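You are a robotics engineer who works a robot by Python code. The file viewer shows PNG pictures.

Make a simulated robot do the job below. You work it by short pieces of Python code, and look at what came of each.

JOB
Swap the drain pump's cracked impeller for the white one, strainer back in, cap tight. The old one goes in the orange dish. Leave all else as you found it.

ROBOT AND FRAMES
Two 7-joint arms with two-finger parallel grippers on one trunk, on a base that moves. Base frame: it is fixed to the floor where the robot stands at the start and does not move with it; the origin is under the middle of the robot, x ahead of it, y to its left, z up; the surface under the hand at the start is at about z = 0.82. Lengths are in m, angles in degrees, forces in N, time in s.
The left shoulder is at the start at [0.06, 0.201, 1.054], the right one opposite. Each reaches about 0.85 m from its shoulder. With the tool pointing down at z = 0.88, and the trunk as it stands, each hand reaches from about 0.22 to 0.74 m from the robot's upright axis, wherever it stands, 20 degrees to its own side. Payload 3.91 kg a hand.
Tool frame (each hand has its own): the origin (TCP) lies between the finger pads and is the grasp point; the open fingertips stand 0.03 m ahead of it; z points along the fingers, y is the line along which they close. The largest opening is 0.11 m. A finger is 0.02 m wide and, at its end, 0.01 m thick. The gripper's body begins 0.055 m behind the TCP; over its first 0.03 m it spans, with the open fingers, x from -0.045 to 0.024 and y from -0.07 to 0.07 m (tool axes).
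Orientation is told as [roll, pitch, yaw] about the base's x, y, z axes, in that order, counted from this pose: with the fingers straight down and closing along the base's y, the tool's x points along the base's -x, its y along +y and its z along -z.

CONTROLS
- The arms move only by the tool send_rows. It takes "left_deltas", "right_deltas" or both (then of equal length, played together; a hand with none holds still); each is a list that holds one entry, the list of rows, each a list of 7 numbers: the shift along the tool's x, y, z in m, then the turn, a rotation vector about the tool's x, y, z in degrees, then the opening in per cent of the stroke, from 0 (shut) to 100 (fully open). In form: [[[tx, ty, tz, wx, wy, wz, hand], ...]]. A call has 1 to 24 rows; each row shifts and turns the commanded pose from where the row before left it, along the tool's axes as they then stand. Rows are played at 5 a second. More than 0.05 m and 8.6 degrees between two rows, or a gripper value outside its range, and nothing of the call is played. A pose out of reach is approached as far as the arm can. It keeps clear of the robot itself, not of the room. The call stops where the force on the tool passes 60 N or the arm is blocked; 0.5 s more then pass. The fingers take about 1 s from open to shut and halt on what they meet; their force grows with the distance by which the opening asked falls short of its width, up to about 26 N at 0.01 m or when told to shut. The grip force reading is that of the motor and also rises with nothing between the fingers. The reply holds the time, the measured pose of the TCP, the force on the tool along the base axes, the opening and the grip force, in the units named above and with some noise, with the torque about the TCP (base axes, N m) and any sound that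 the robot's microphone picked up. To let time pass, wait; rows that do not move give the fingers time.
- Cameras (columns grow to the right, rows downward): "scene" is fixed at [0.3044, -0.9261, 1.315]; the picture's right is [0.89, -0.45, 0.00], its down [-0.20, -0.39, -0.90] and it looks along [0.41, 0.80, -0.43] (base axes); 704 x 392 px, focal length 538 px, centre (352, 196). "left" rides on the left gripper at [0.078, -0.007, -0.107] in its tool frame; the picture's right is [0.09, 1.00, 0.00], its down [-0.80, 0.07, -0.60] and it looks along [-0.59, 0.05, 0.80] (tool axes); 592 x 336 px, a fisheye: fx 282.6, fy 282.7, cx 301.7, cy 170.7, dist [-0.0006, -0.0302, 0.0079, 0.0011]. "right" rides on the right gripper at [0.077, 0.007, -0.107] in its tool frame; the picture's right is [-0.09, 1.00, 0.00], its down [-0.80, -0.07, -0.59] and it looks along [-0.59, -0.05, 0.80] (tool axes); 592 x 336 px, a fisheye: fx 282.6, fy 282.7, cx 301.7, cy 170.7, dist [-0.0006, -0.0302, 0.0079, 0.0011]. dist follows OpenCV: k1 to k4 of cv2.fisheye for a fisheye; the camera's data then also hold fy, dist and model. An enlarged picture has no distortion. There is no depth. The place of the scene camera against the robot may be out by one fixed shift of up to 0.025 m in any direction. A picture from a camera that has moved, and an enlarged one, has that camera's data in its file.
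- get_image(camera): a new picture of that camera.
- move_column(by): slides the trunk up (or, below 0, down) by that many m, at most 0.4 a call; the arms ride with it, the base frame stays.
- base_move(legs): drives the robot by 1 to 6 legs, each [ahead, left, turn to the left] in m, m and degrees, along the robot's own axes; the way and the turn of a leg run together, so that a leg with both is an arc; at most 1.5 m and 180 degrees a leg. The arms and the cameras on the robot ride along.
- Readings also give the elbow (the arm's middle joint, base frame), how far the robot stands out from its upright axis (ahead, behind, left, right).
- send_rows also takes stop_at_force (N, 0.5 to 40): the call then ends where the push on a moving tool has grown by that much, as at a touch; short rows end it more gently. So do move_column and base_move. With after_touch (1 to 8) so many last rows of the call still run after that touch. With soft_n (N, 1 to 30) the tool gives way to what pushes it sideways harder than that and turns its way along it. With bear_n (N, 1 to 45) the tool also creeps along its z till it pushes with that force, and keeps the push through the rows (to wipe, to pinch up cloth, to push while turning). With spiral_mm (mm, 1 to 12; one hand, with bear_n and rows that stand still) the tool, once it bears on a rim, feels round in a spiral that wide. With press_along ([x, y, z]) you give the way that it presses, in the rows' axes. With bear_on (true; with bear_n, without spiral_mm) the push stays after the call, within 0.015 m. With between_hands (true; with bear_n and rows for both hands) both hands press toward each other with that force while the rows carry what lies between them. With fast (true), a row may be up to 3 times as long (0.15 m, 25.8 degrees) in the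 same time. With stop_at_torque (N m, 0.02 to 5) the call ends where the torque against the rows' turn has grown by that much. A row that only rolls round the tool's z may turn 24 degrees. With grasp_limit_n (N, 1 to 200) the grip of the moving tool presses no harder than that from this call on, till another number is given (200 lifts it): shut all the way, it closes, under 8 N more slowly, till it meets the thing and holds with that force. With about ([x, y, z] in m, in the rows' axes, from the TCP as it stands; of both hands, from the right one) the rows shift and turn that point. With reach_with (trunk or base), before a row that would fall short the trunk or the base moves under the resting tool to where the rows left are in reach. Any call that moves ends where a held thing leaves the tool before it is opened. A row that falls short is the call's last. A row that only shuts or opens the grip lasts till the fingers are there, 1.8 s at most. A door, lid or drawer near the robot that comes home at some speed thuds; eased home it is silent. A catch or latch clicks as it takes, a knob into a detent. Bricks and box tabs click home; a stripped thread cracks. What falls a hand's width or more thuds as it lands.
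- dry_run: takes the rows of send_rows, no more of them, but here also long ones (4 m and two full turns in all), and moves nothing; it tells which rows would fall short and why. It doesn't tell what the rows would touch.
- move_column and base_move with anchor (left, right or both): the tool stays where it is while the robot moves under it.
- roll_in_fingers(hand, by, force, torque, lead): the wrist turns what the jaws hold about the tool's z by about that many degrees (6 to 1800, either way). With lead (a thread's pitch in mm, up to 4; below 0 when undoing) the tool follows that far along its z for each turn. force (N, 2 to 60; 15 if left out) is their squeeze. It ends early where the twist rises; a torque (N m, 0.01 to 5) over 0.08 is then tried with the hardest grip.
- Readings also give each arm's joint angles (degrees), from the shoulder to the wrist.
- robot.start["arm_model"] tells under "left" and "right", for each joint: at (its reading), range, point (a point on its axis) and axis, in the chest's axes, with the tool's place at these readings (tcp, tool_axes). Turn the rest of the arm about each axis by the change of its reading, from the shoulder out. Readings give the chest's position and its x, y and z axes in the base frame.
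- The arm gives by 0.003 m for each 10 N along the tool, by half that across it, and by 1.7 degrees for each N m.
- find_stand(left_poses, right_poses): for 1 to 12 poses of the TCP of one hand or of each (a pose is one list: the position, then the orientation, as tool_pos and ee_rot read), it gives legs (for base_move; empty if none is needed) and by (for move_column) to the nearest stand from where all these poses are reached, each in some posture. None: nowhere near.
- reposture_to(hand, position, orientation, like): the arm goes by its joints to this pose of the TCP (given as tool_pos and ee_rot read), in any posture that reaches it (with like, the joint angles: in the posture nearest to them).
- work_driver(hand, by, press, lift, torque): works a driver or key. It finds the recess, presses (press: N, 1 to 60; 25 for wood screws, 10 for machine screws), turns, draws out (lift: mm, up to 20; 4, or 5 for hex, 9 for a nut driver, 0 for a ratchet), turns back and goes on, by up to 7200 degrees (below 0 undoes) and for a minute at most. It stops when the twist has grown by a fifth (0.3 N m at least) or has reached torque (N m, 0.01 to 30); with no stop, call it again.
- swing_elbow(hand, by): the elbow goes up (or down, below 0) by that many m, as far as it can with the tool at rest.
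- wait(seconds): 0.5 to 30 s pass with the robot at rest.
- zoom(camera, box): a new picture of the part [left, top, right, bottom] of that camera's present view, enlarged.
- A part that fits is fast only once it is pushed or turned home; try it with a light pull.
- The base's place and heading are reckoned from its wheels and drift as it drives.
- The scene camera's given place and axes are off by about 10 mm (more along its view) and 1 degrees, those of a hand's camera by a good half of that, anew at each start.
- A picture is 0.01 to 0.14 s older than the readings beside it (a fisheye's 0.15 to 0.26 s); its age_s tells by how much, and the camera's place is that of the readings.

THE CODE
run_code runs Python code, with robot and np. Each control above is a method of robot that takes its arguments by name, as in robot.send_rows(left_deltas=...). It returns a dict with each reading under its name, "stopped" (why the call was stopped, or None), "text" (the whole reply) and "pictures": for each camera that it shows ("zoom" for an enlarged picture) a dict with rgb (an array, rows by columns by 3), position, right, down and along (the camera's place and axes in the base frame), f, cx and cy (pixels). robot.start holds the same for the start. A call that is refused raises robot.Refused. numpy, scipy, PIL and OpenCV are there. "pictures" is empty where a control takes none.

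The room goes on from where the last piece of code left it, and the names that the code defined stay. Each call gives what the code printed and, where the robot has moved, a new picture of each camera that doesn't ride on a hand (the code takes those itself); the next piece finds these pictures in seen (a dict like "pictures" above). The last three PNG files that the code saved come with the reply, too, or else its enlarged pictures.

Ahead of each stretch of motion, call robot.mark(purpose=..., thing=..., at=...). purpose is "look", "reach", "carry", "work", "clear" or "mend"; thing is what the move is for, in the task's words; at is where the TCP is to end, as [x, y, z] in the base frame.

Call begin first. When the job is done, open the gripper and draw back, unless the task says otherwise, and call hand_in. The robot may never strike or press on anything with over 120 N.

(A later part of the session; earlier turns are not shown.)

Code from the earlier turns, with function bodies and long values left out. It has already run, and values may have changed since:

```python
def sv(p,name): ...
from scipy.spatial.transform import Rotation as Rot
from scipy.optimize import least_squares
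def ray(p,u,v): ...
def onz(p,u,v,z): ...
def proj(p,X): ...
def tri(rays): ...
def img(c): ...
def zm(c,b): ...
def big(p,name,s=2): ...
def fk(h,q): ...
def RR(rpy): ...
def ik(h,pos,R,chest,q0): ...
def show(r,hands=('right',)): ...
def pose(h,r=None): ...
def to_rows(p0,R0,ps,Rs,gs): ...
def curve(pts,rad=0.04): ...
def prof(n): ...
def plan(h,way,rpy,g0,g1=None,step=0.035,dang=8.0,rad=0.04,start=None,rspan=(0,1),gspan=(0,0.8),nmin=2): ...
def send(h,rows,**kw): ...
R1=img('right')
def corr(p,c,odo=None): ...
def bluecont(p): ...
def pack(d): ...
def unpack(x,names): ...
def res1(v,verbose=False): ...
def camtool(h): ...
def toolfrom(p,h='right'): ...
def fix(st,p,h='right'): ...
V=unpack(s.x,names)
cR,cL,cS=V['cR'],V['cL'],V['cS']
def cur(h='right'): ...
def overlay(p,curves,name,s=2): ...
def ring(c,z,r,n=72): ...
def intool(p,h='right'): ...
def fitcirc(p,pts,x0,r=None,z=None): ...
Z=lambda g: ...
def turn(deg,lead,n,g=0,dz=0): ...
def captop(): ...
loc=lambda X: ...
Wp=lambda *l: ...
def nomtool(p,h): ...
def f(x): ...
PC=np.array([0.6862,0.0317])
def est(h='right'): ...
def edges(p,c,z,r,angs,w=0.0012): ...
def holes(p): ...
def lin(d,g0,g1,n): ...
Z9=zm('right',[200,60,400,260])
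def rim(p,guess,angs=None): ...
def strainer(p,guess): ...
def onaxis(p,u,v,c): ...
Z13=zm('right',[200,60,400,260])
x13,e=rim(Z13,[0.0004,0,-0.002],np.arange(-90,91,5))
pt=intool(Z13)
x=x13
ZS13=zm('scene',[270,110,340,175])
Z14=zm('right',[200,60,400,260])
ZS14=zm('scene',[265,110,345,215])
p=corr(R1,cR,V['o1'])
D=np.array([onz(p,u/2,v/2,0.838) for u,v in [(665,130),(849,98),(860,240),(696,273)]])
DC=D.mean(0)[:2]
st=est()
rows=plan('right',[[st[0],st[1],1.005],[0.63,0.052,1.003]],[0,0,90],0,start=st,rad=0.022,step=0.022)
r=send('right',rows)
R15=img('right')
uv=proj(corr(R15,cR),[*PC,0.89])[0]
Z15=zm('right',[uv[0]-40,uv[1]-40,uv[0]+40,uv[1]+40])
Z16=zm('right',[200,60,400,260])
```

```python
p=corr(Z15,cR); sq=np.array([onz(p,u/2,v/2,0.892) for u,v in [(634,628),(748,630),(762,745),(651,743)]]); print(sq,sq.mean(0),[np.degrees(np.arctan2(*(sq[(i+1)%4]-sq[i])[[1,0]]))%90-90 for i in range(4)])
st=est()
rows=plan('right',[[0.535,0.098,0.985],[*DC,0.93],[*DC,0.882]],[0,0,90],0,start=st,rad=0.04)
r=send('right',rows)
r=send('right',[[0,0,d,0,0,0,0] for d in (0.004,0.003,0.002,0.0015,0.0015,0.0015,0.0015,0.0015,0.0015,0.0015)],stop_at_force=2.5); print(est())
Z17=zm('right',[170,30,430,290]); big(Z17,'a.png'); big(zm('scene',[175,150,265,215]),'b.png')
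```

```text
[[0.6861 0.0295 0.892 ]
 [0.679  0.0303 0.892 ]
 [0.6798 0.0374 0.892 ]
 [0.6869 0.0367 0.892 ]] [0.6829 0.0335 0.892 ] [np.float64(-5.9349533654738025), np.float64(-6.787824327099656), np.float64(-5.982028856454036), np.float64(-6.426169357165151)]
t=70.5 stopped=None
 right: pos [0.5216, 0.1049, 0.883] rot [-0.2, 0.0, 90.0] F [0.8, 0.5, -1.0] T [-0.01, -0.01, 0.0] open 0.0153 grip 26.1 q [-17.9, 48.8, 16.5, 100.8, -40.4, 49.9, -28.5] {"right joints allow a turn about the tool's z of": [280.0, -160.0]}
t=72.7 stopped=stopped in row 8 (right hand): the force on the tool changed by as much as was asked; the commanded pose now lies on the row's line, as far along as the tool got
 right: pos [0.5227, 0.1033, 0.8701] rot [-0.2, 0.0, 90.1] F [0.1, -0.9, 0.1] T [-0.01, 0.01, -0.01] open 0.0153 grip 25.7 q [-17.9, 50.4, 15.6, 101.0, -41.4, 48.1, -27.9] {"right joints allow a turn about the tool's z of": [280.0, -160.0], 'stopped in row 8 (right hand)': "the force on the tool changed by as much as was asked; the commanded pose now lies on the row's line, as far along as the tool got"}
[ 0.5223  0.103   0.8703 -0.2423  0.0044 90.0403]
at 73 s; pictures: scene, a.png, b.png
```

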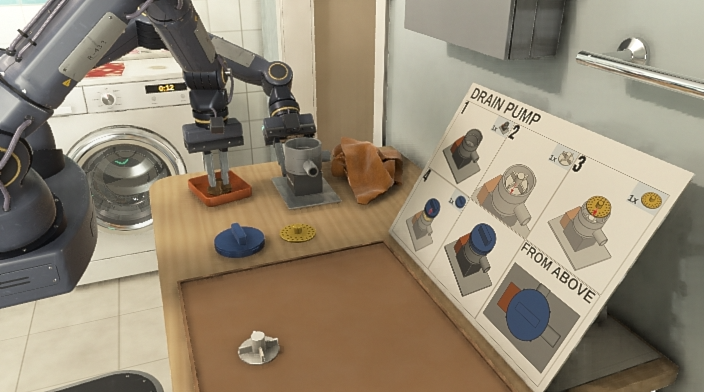

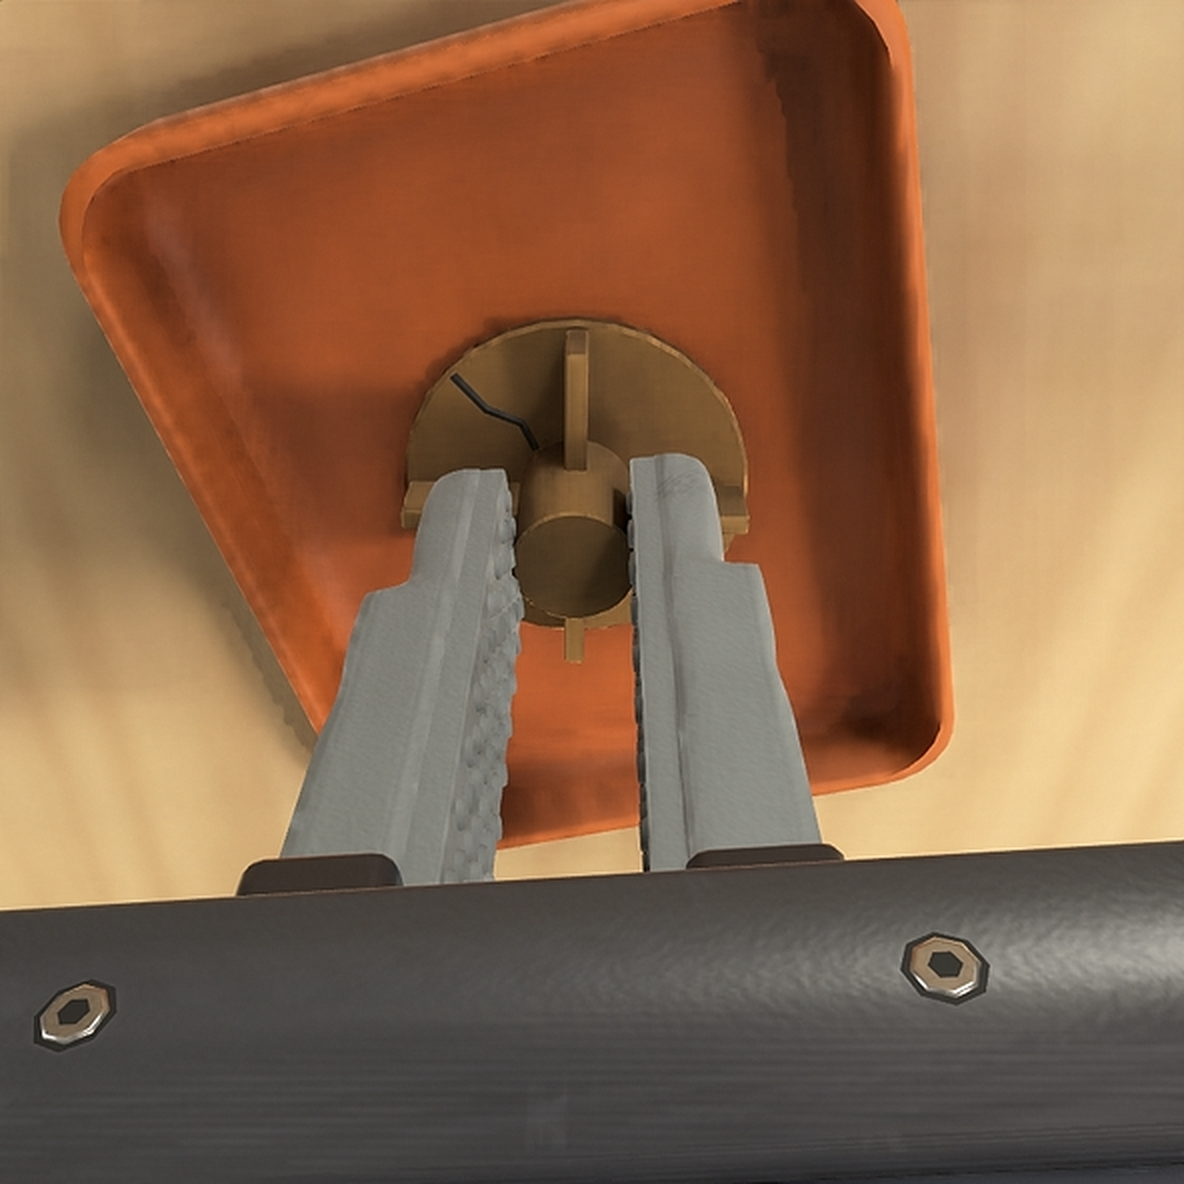

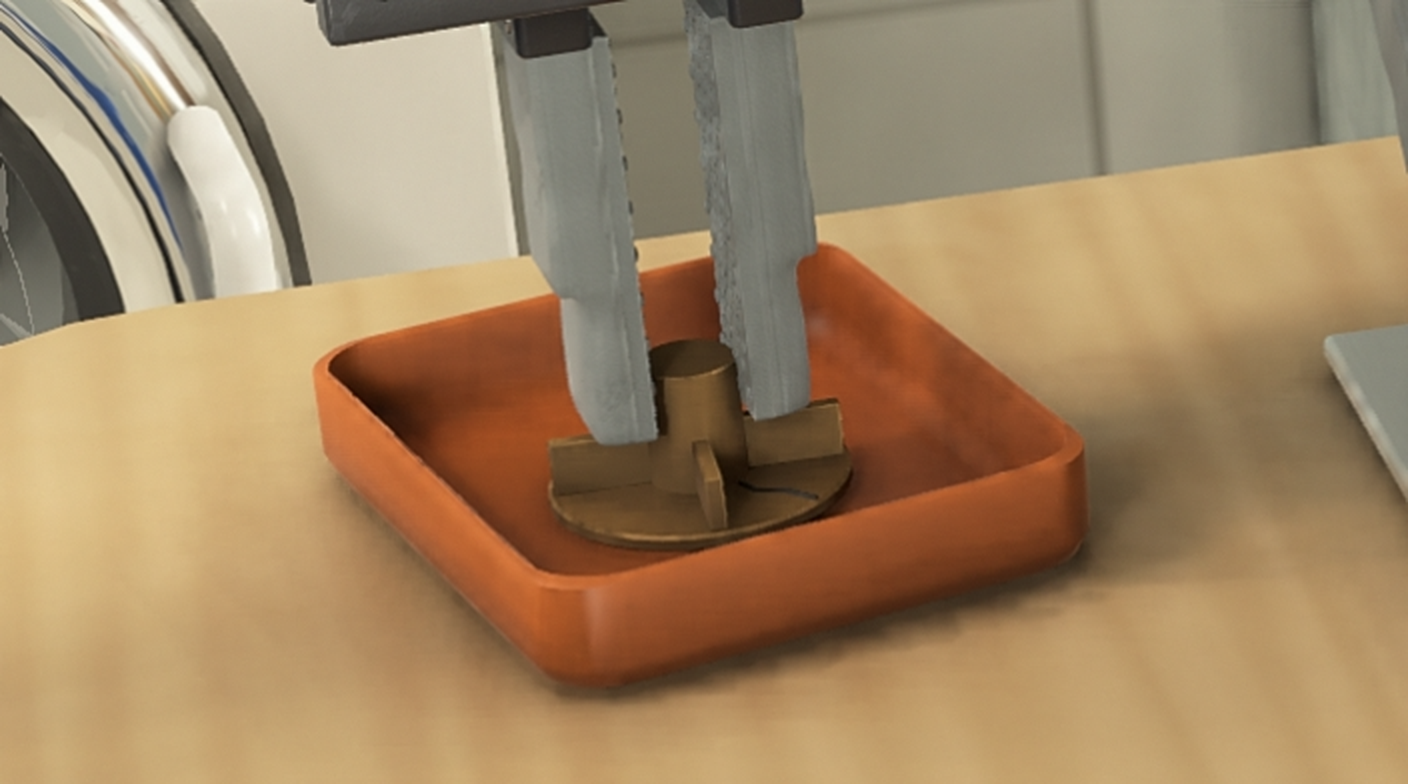

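```python
st=est()
robot.mark(purpose='clear',thing="cracked impeller",at=[0.522,0.103,0.90])
send('right',[Z(30)])
WI=np.array([0.4494,-0.4084])
robot.mark(purpose='reach',thing="white impeller",at=[*map(float,WI),0.8715])
rows=plan('right',[[st[0],st[1],0.955],[*WI,0.955],[*WI,0.897]],[0,0,91.2],30,start=st,rad=0.05,step=0.045)
d=robot.dry_run(right_deltas=[rows]); print(len(rows),d['text'])
if 'every row' in d['text']:
    r=send('right',rows); print(est())
    Z18=zm('right',[200,60,400,260]); big(Z18,'a.png'); Z18b=zm('right',[255,75,345,165]); big(Z18b,'b.png')
```

```text
t=73.2 stopped=None
 right: pos [0.5217, 0.1055, 0.8694] rot [-0.2, 0.0, 90.1] F [0.2, -0.3, 0.0] T [0.01, 0.01, 0.02] open 0.0322 grip 0.0 q [-18.0, 50.6, 15.6, 100.9, -41.4, 48.2, -27.9] {'left_mean force': [0.19, -2.15, -0.2], 'right_mean force': [0.39, 0.15, -0.13], "right joints allow a turn about the tool's z of": [280.0, -160.0]}
17 every row is in reach
t=77.1 stopped=None
 right: pos [0.4483, -0.4063, 0.8928] rot [0.1, -0.3, 91.1] F [0.4, 0.2, -0.4] T [0.0, -0.01, 0.01] open 0.0322 grip 0.1 q [45.9, 22.6, 3.5, 99.5, -21.9, 46.3, -120.4] {"right joints allow a turn about the tool's z of": [360.0, -60.0]}
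[ 0.4487 -0.4065  0.8919  0.098  -0.2661 91.0878]
at 77 s; pictures: scene, a.png, b.png
```

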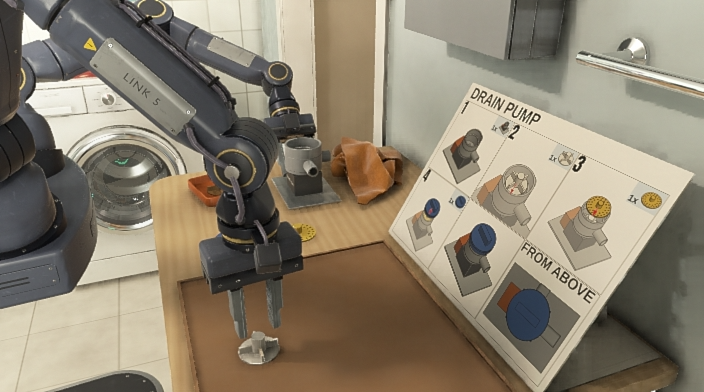

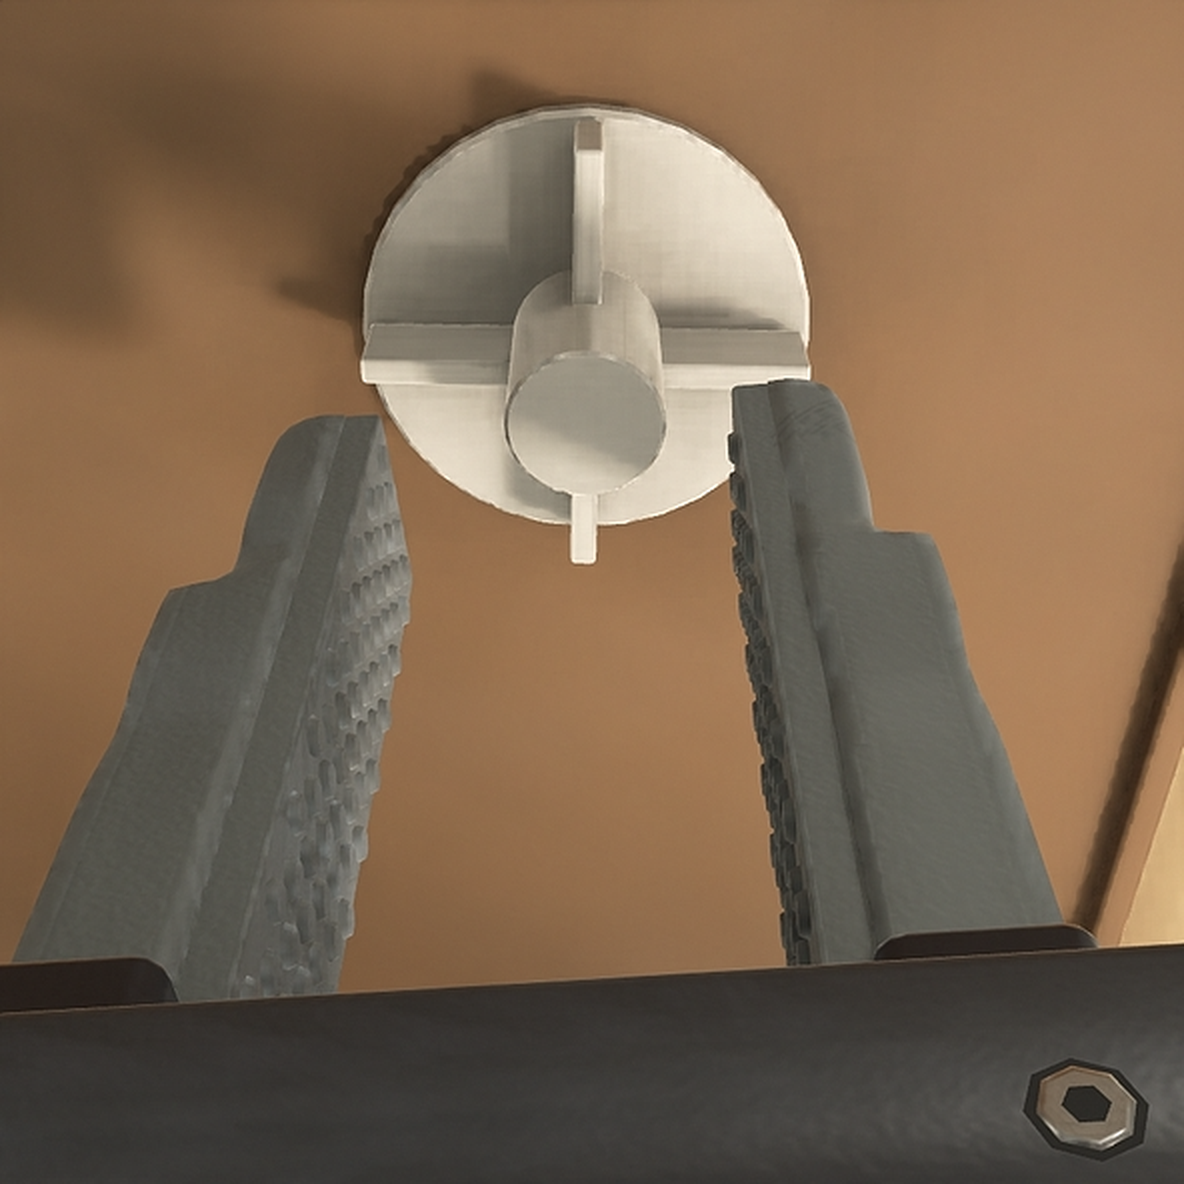

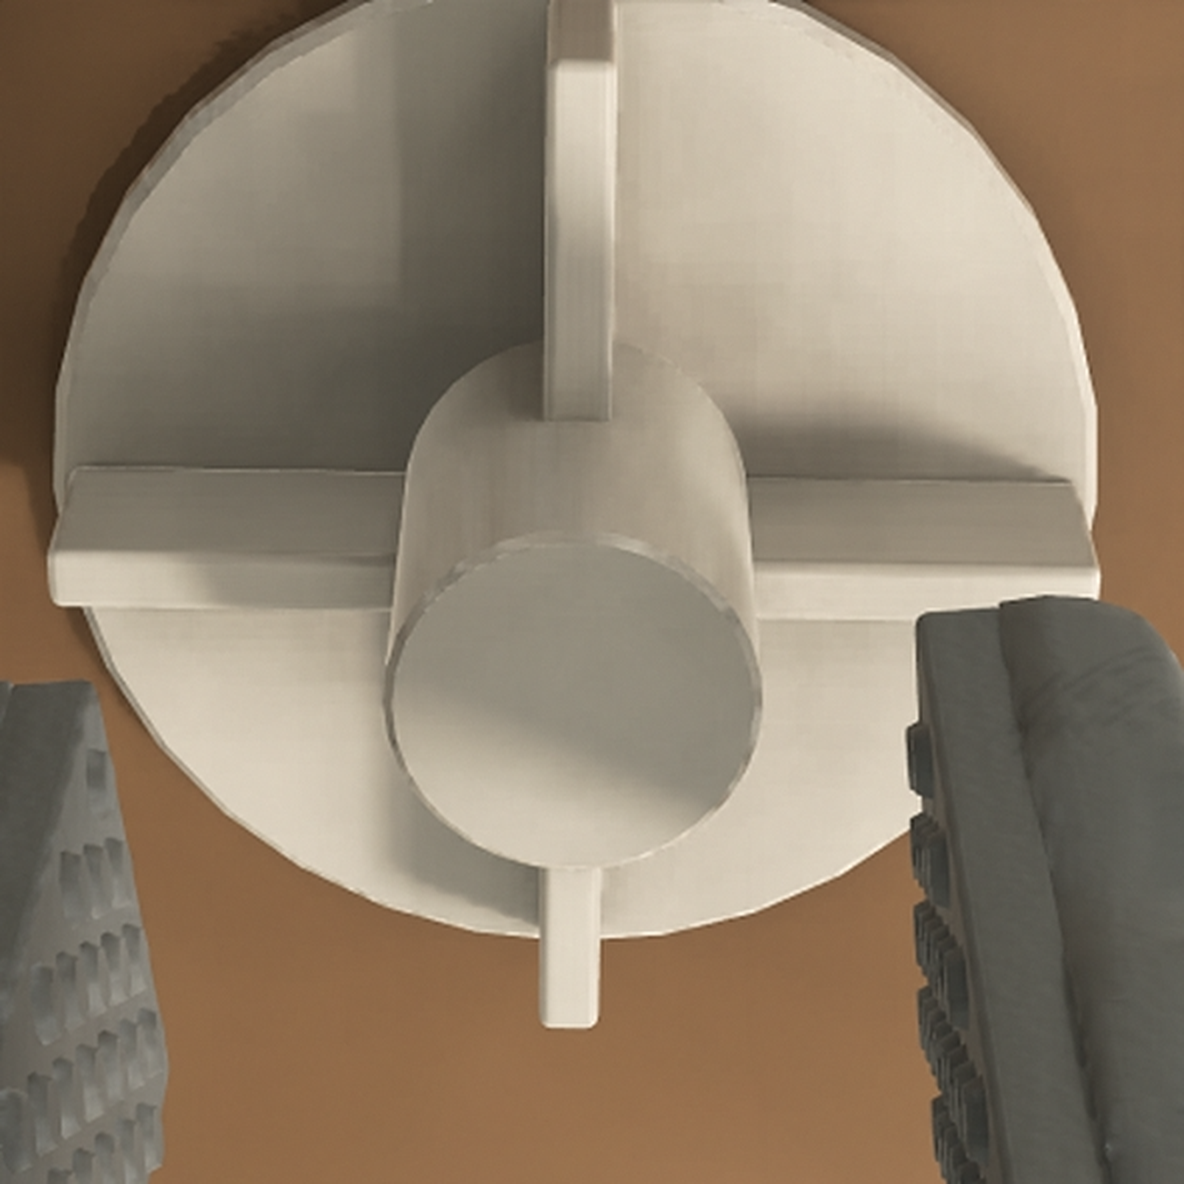

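```python
def imp(p,uvs,rv=0.0243):
    pt=intool(p)
    def f(x):
        R=Rot.from_euler('z',x[3]).as_matrix()
        M=np.array([[rv,0,0.0113],[-rv,0,0.0113],[0,-rv,0.0113],[0,rv,0.0113],[0,0,0]])@R.T+x[:3]
        return (proj(pt,M)*2-np.array(uvs)).ravel()
    s=least_squares(f,[0,0,0.02,0.1],x_scale=0.001); return np.r_[s.x[:3],np.degrees(s.x[3])],s.fun.round(1)
xo,e=imp(Z16,[(569,250),(566,679),(322,478),(809,485),(566,545)]);print(xo,e)
xw,e=imp(Z18,[(589,149),(583,564),(361,372),(811,377),(586,424)]);print(xw,e)
xw2,e=imp(Z18b,[(583,60),(569,1028),(49,578),(1101,592),(574,706)]);print(xw2,e)
```

```text
[0.0005 0.0003 0.0186 5.9538] [-0.7 -1.5  0.  -1.3  1.3  1.5  0.9  2.7 -1.4 -1.3]
[0.0036 0.0023 0.0365 5.798 ] [-0.4 -0.3  1.3  0.2  0.2 -0.6 -0.2  1.2 -0.8 -0.4]
[0.0035 0.0023 0.0365 5.8651] [-1.  -1.1  1.7  1.8  0.9  0.7 -0.7  3.7 -0.7 -4.6]
at 77 s; pictures: none, as the robot has not moved
```

```python
r=send('right',[[0.0015,0.001,0.004,0,0,0,25],[0.001,0.0008,0.007,0,0,0,25],[0.0003,0.0002,0.0045,0,0,0,25],[0,0,0.002,0,0,0,25]]); print(est())
if abs(r['right_contact_force'][2])<2.5:
    r=send('right',[Z(0),Z(0),Z(0)]); print(est())
Z19=zm('right',[200,60,400,260]); big(Z19,'a.png'); big(zm('scene',[220,300,300,375]),'b.png')
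```

```text
t=79.1 stopped=None
 right: pos [0.4488, -0.4095, 0.8755] rot [0.2, -0.3, 91.1] F [-0.4, 0.3, -0.2] T [0.02, -0.02, 0.02] open 0.0277 grip 0.0 q [46.5, 24.7, 3.0, 99.5, -22.4, 44.0, -120.5] {"right joints allow a turn about the tool's z of": [360.0, -60.0]}
[ 0.4485 -0.4099  0.8754  0.1483 -0.3113 91.0829]
t=80.3 stopped=None
 right: pos [0.4477, -0.4097, 0.8761] rot [0.2, -0.4, 91.1] F [0.2, -0.3, 2.7] T [0.04, 0.01, 0.01] open 0.0156 grip 25.7 q [46.6, 24.7, 3.0, 99.5, -22.4, 44.1, -120.5] {'left_mean force': [-0.02, 1.65, -0.02], 'right_mean force': [0.08, -0.26, 1.18], "right joints allow a turn about the tool's z of": [360.0, -60.0]}
[ 0.4477 -0.4099  0.8758  0.1877 -0.3808 91.0818]
at 80 s; pictures: scene, a.png, b.png
```

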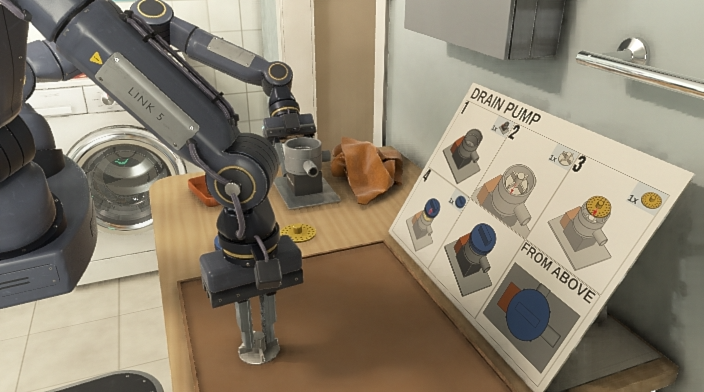

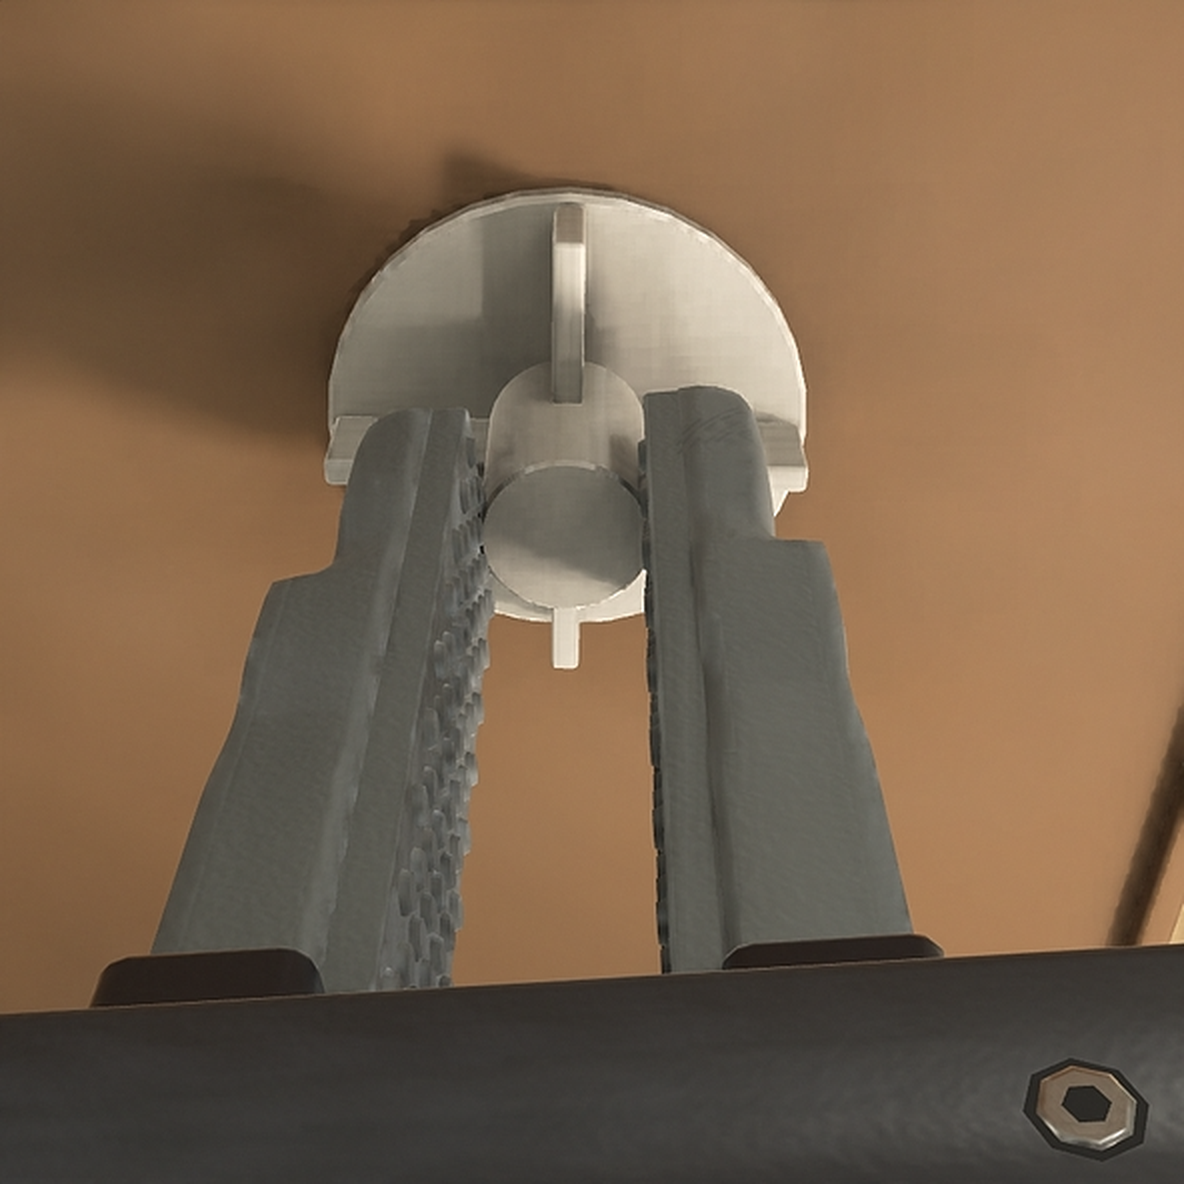

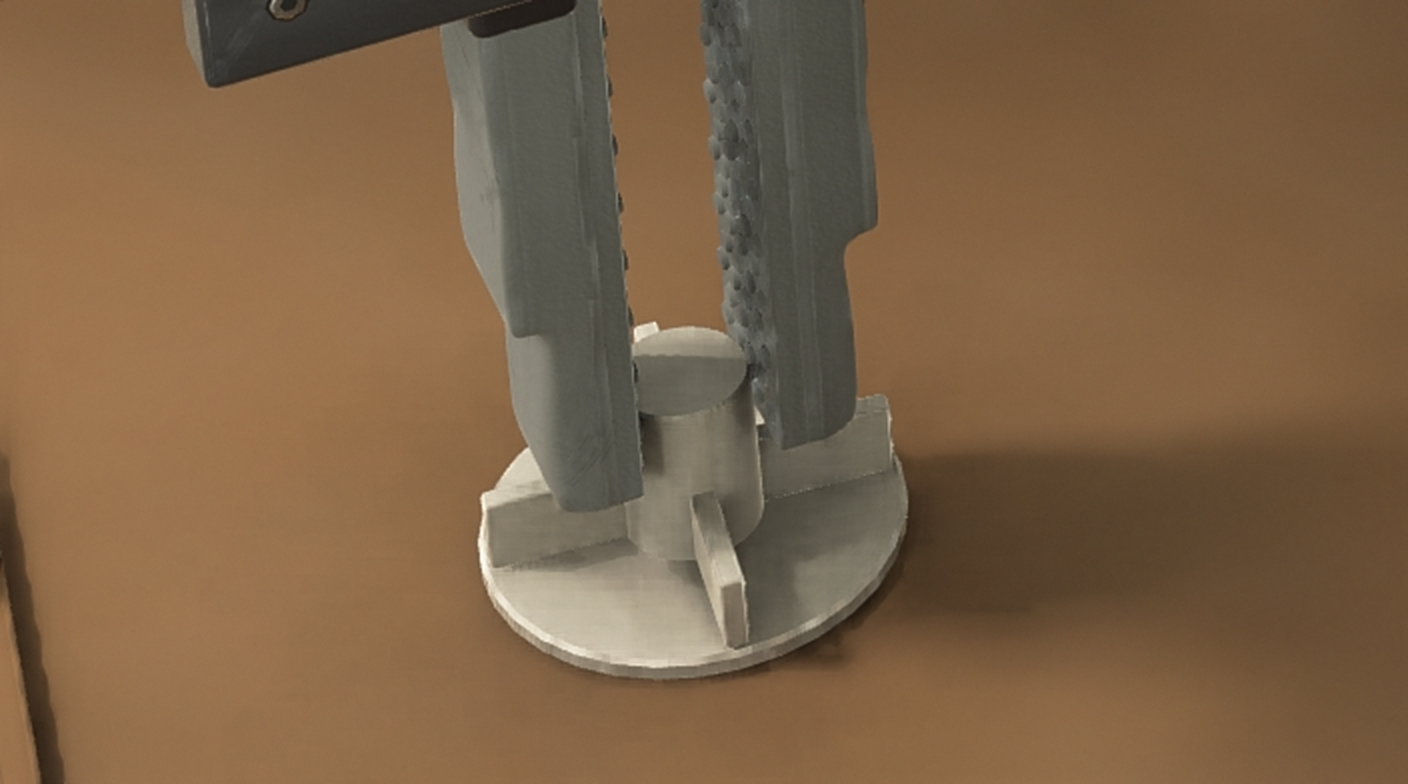

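```python
xw,e=imp(Z19,[(569,243),(566,668),(324,471),(807,478),(565,536)]);print(xw,e)
st=est(); PI=np.array([0.6856,0.0308])
robot.mark(purpose='carry',thing="white impeller",at=[*map(float,PI),0.926])
rows=plan('right',[[st[0],st[1],0.95],[0.64,-0.06,1.012],[*PI,1.008],[*PI,0.984]],[0,0.2,90],0,start=st,rad=0.04,step=0.04)
r=send('right',rows); print(est())
Z20=zm('right',[200,40,400,240]); x,e=rim(Z20,[0,0,0.057]); print(x,e); pt=intool(Z20)
overlay(pt,[ring(x,x[2],0.0375),ring(x,x[2],0.0333)],'a.png')
Z21=zm('right',[200,60,400,260]); big(Z21,'b.png'); big(zm('scene',[270,110,340,175]),'c.png')
```

```text
[0.0004 0.0002 0.0204 5.9611] [-0.9 -1.  -0.2  0.6  1.5  0.4  0.4  1.6 -0.6 -1.5]
t=84.1 stopped=None
 right: pos [0.6853, 0.0342, 0.9835] rot [-0.1, 0.3, 90.5] F [0.1, 0.2, 0.5] T [-0.01, 0.01, 0.04] open 0.0156 grip 25.6 q [-10.7, 52.6, 15.9, 62.7, -32.5, 76.1, -58.5] {"right joints allow a turn about the tool's z of": [270.0, -120.0]}
[ 0.6849  0.0335  0.9824 -0.0433  0.2638 90.4275]
[0.0023 0.0001 0.0552] 0.4
at 84 s; pictures: scene, a.png, b.png, c.png
```

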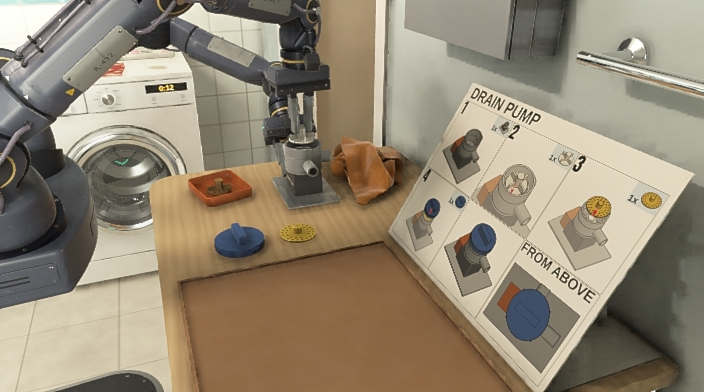

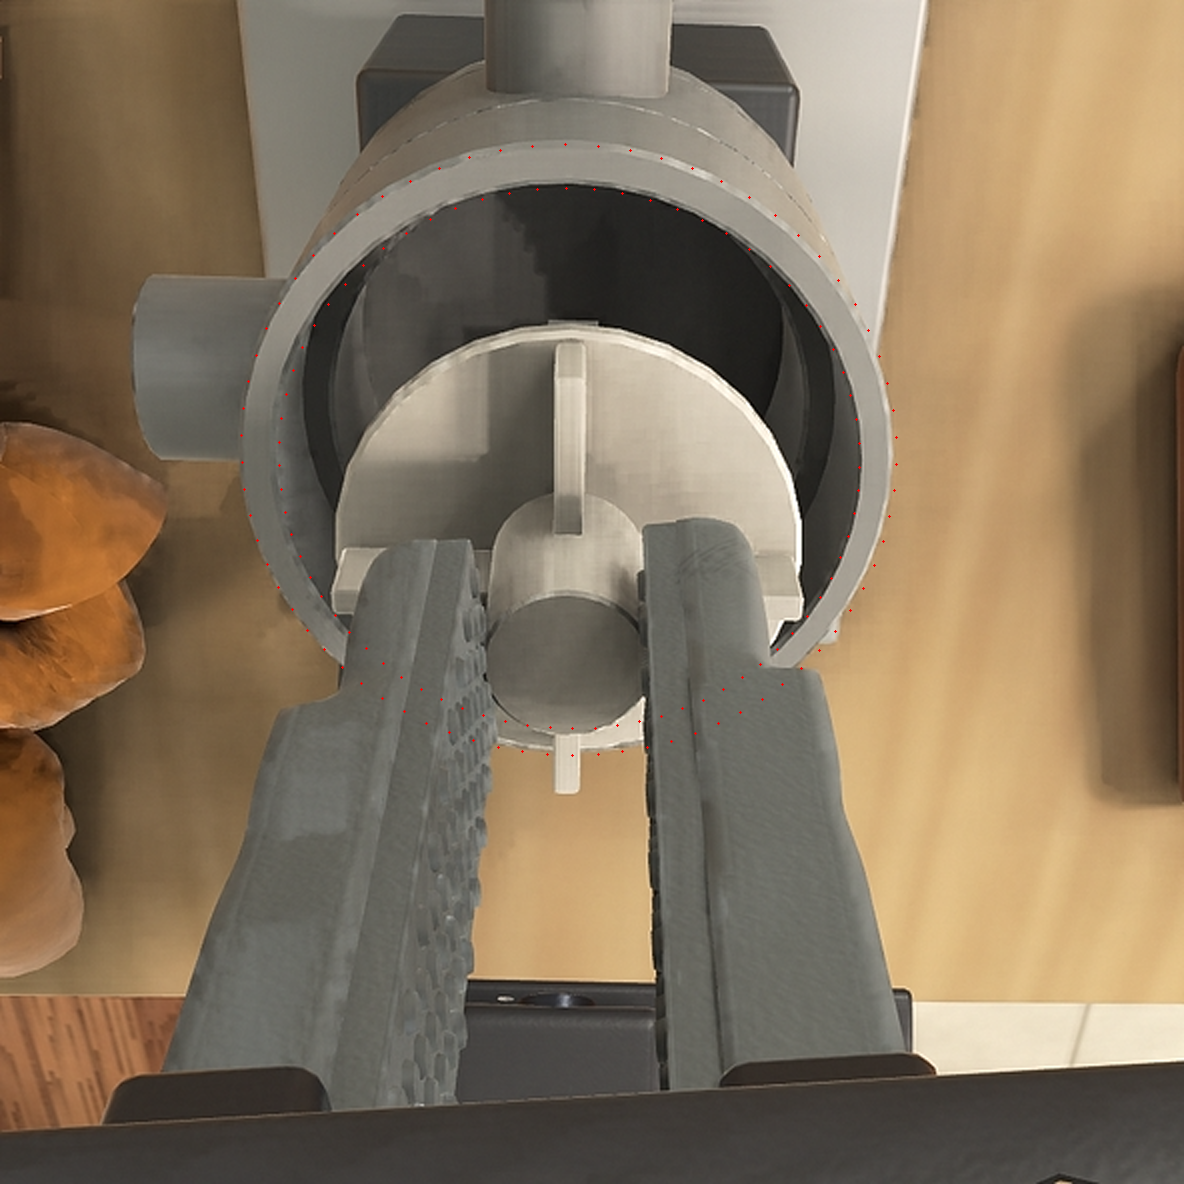

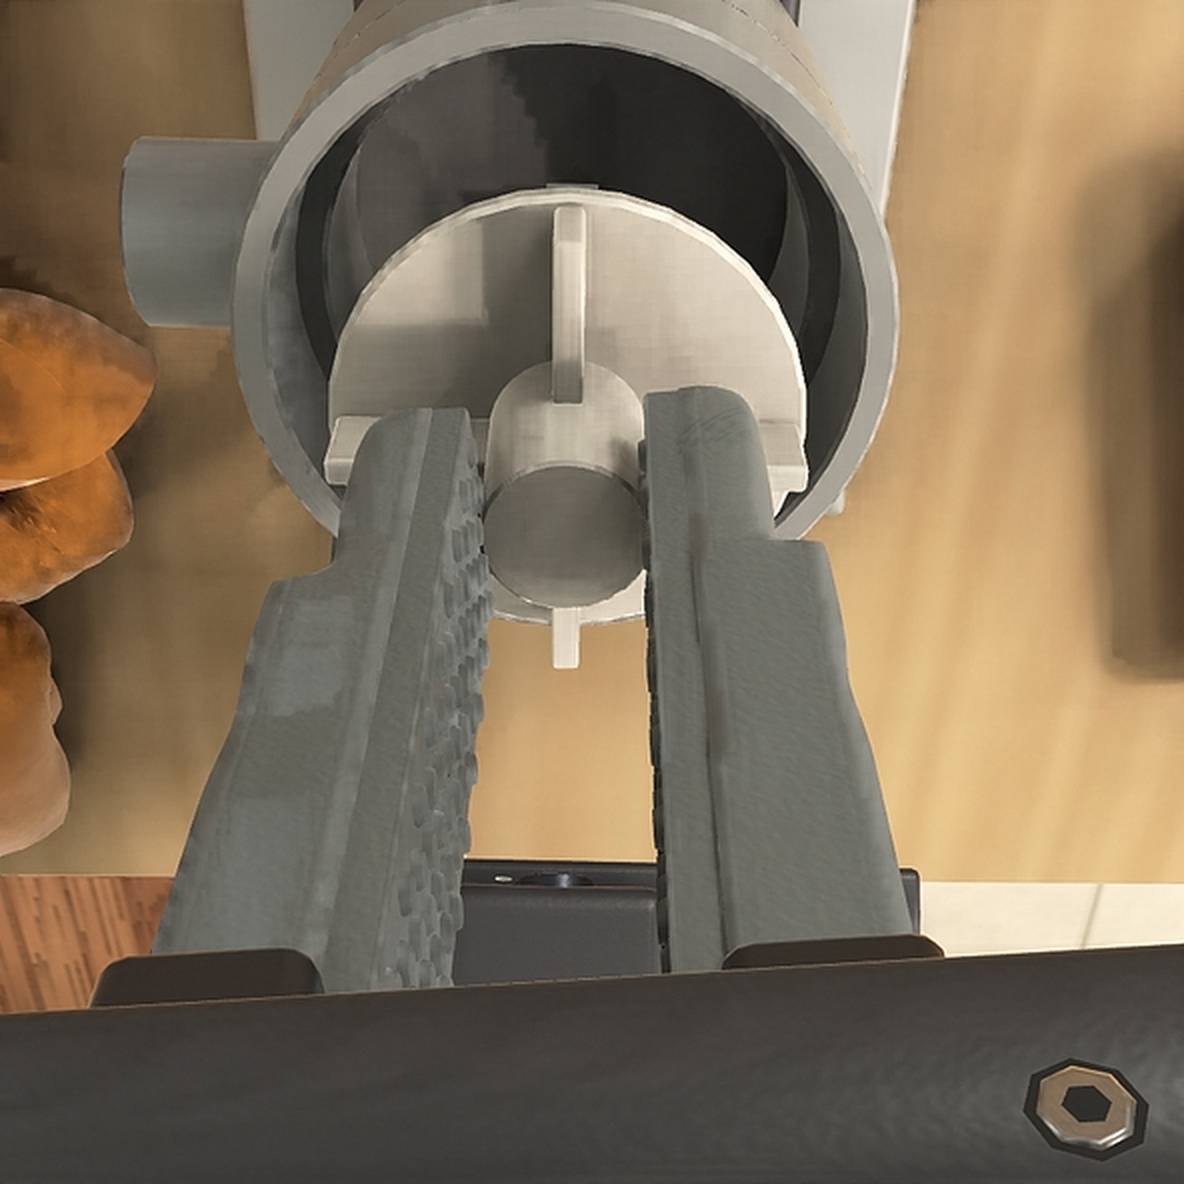

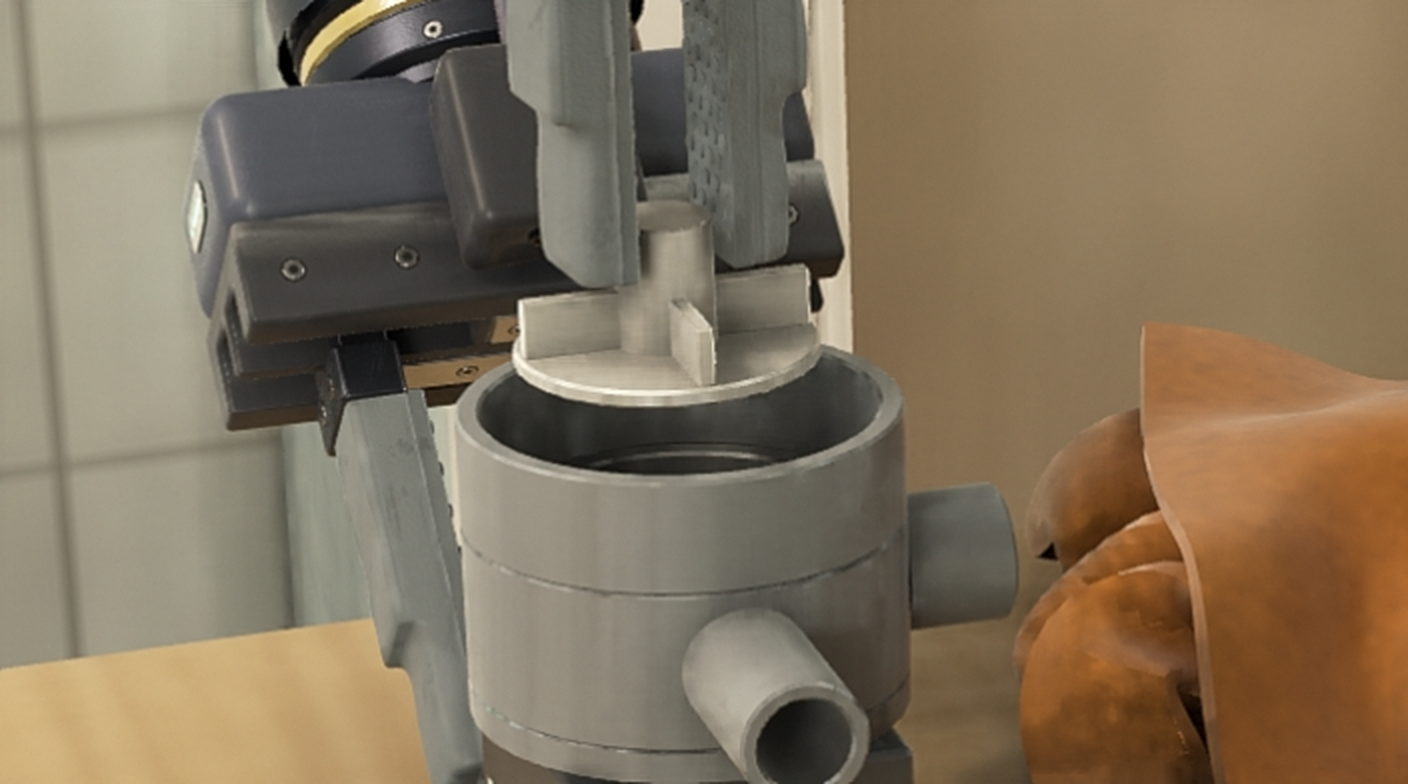

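```python
r=send('right',[[0.0012,-0.0002,0.005,0,0,0.2,0],[0.0008,-0.0001,0.01,0,0,0.2,0],[0,0,0.01,0,0,0,0],[0,0,0.007,0,0,0,0],[0,0,0.004,0,0,0,0],Z(0)]); print(est())
Z22=zm('right',[200,60,400,260]); x,e=rim(Z22,[0,0,0.019],np.r_[np.arange(-110,111,5),np.arange(170,191,4)]); print(x,e,Z22['age_s']); pt=intool(Z22)
overlay(pt,[ring(x,x[2],0.0375),ring(x,x[2],0.0333)],'a.png')
ZS22=zm('scene',[270,110,340,175]); big(ZS22,'b.png')
for Zx,g in [(Z13,[0,0,-0.003]),(Z14,[0,0,0.003]),(Z9,[0,0,0.016])]:
    print(rim(Zx,g,np.r_[np.arange(-110,111,5),np.arange(170,191,4)]))
```

```text
t=85.4 stopped=None
 right: pos [0.6839, 0.0299, 0.9451] rot [0.0, 0.2, 90.0] F [1.3, 0.7, 0.4] T [-0.01, -0.01, -0.01] open 0.0156 grip 26.4 q [-9.4, 54.5, 14.9, 65.7, -33.2, 71.1, -57.3] {"right joints allow a turn about the tool's z of": [270.0, -120.0]}
[ 0.6843  0.0297  0.945  -0.0076  0.2598 90.0099]
[ 0.0004 -0.0009  0.0193] 0.33 0.182
(array([-0.0001, -0.0002, -0.0029]), np.float64(0.42))
(array([ 0.0003, -0.0001,  0.0016]), np.float64(0.37))
(array([-0.0006, -0.0005,  0.016 ]), np.float64(0.31))
at 85 s; pictures: scene, a.png, b.png
```

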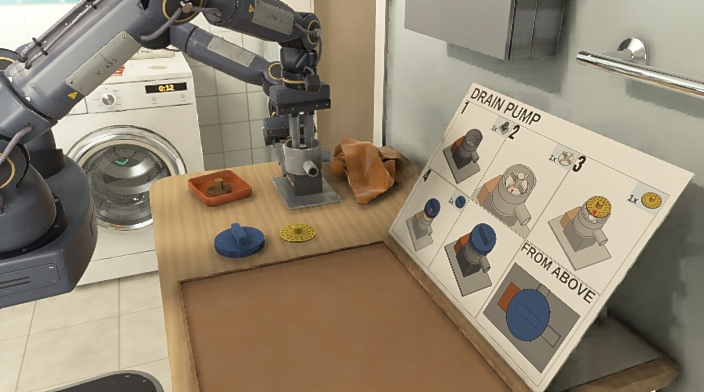

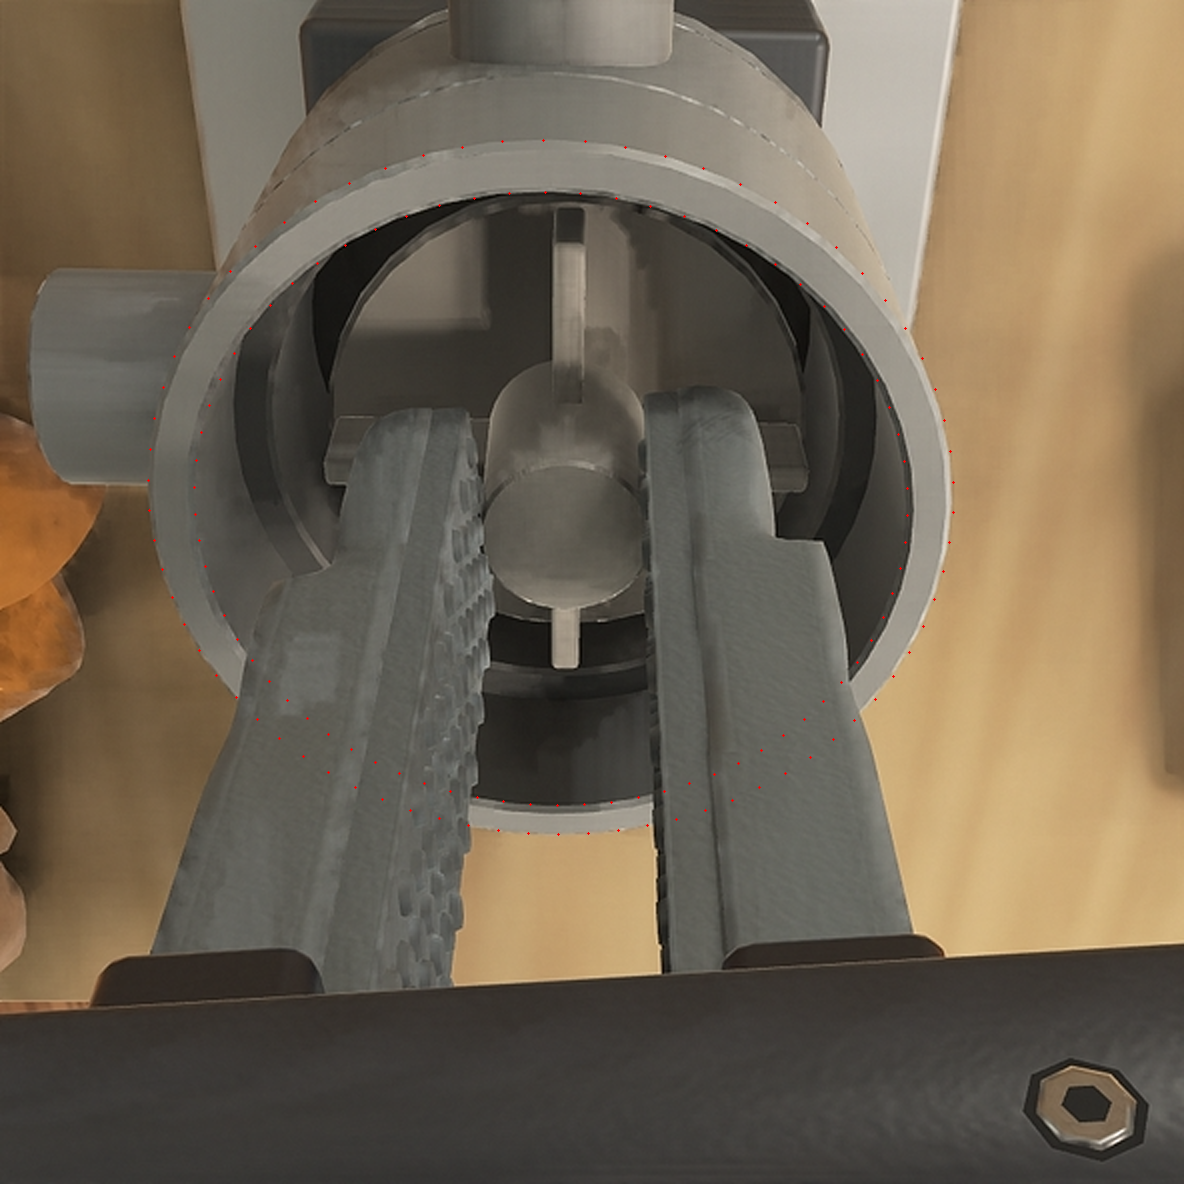

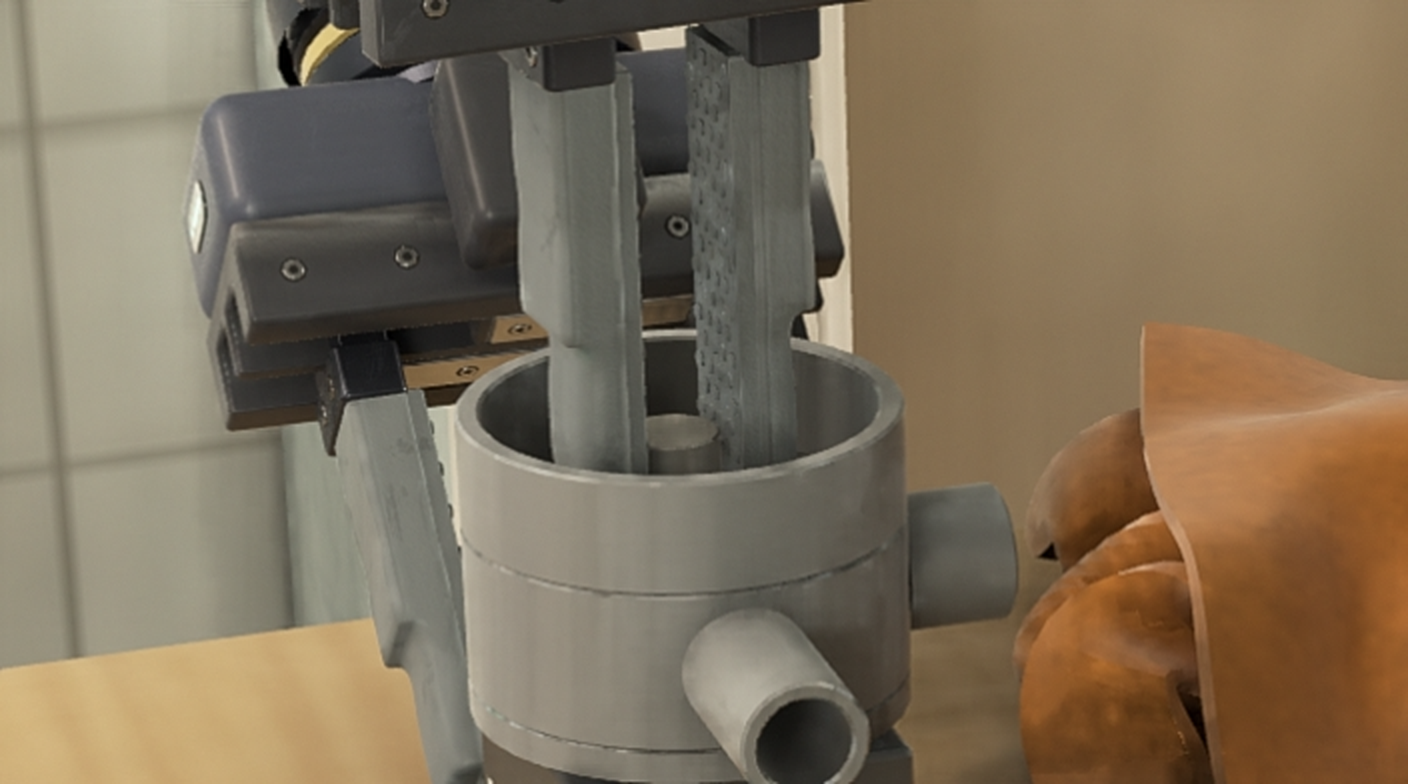

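```python
robot.mark(purpose='work',thing="white impeller",at=[0.6853,0.0302,0.926])
r=send('right',[[0.0004,-0.0007,0.002,0,0,0,0]]+[[0,0,0.002,0,0,0,0]]*11,stop_at_force=6); print(est())
AN=np.r_[np.arange(-110,111,5),np.arange(170,191,4)]
Z23=zm('right',[200,60,400,260]); x,e=rim(Z23,[0,0,est()[2]-0.927],AN); print(x,e); pt=intool(Z23)
overlay(pt,[ring(x,x[2],0.0375),ring(x,x[2],0.0333)],'a.png')
ZS23=zm('scene',[270,110,340,175]); big(ZS23,'b.png')
```

```text
t=88.5 stopped=stopped in row 12 (right hand): the force on the tool changed by as much as was asked; the commanded pose now lies on the row's line, as far along as the tool got
 right: pos [0.6856, 0.0296, 0.9282] rot [-0.1, 0.1, 90.0] F [0.8, 1.8, 0.1] T [0.08, -0.04, 0.03] open 0.0156 grip 25.9 q [-8.8, 55.8, 14.4, 66.5, -33.7, 68.8, -57.1] {"right joints allow a turn about the tool's z of": [270.0, -120.0], 'stopped in row 12 (right hand)': "the force on the tool changed by as much as was asked; the commanded pose now lies on the row's line, as far along as the tool got"}
[ 0.6857  0.0292  0.927  -0.1264  0.104  89.9824]
[-0.0009 -0.0003 -0.0008] 0.36
at 88 s; pictures: scene, a.png, b.png
```

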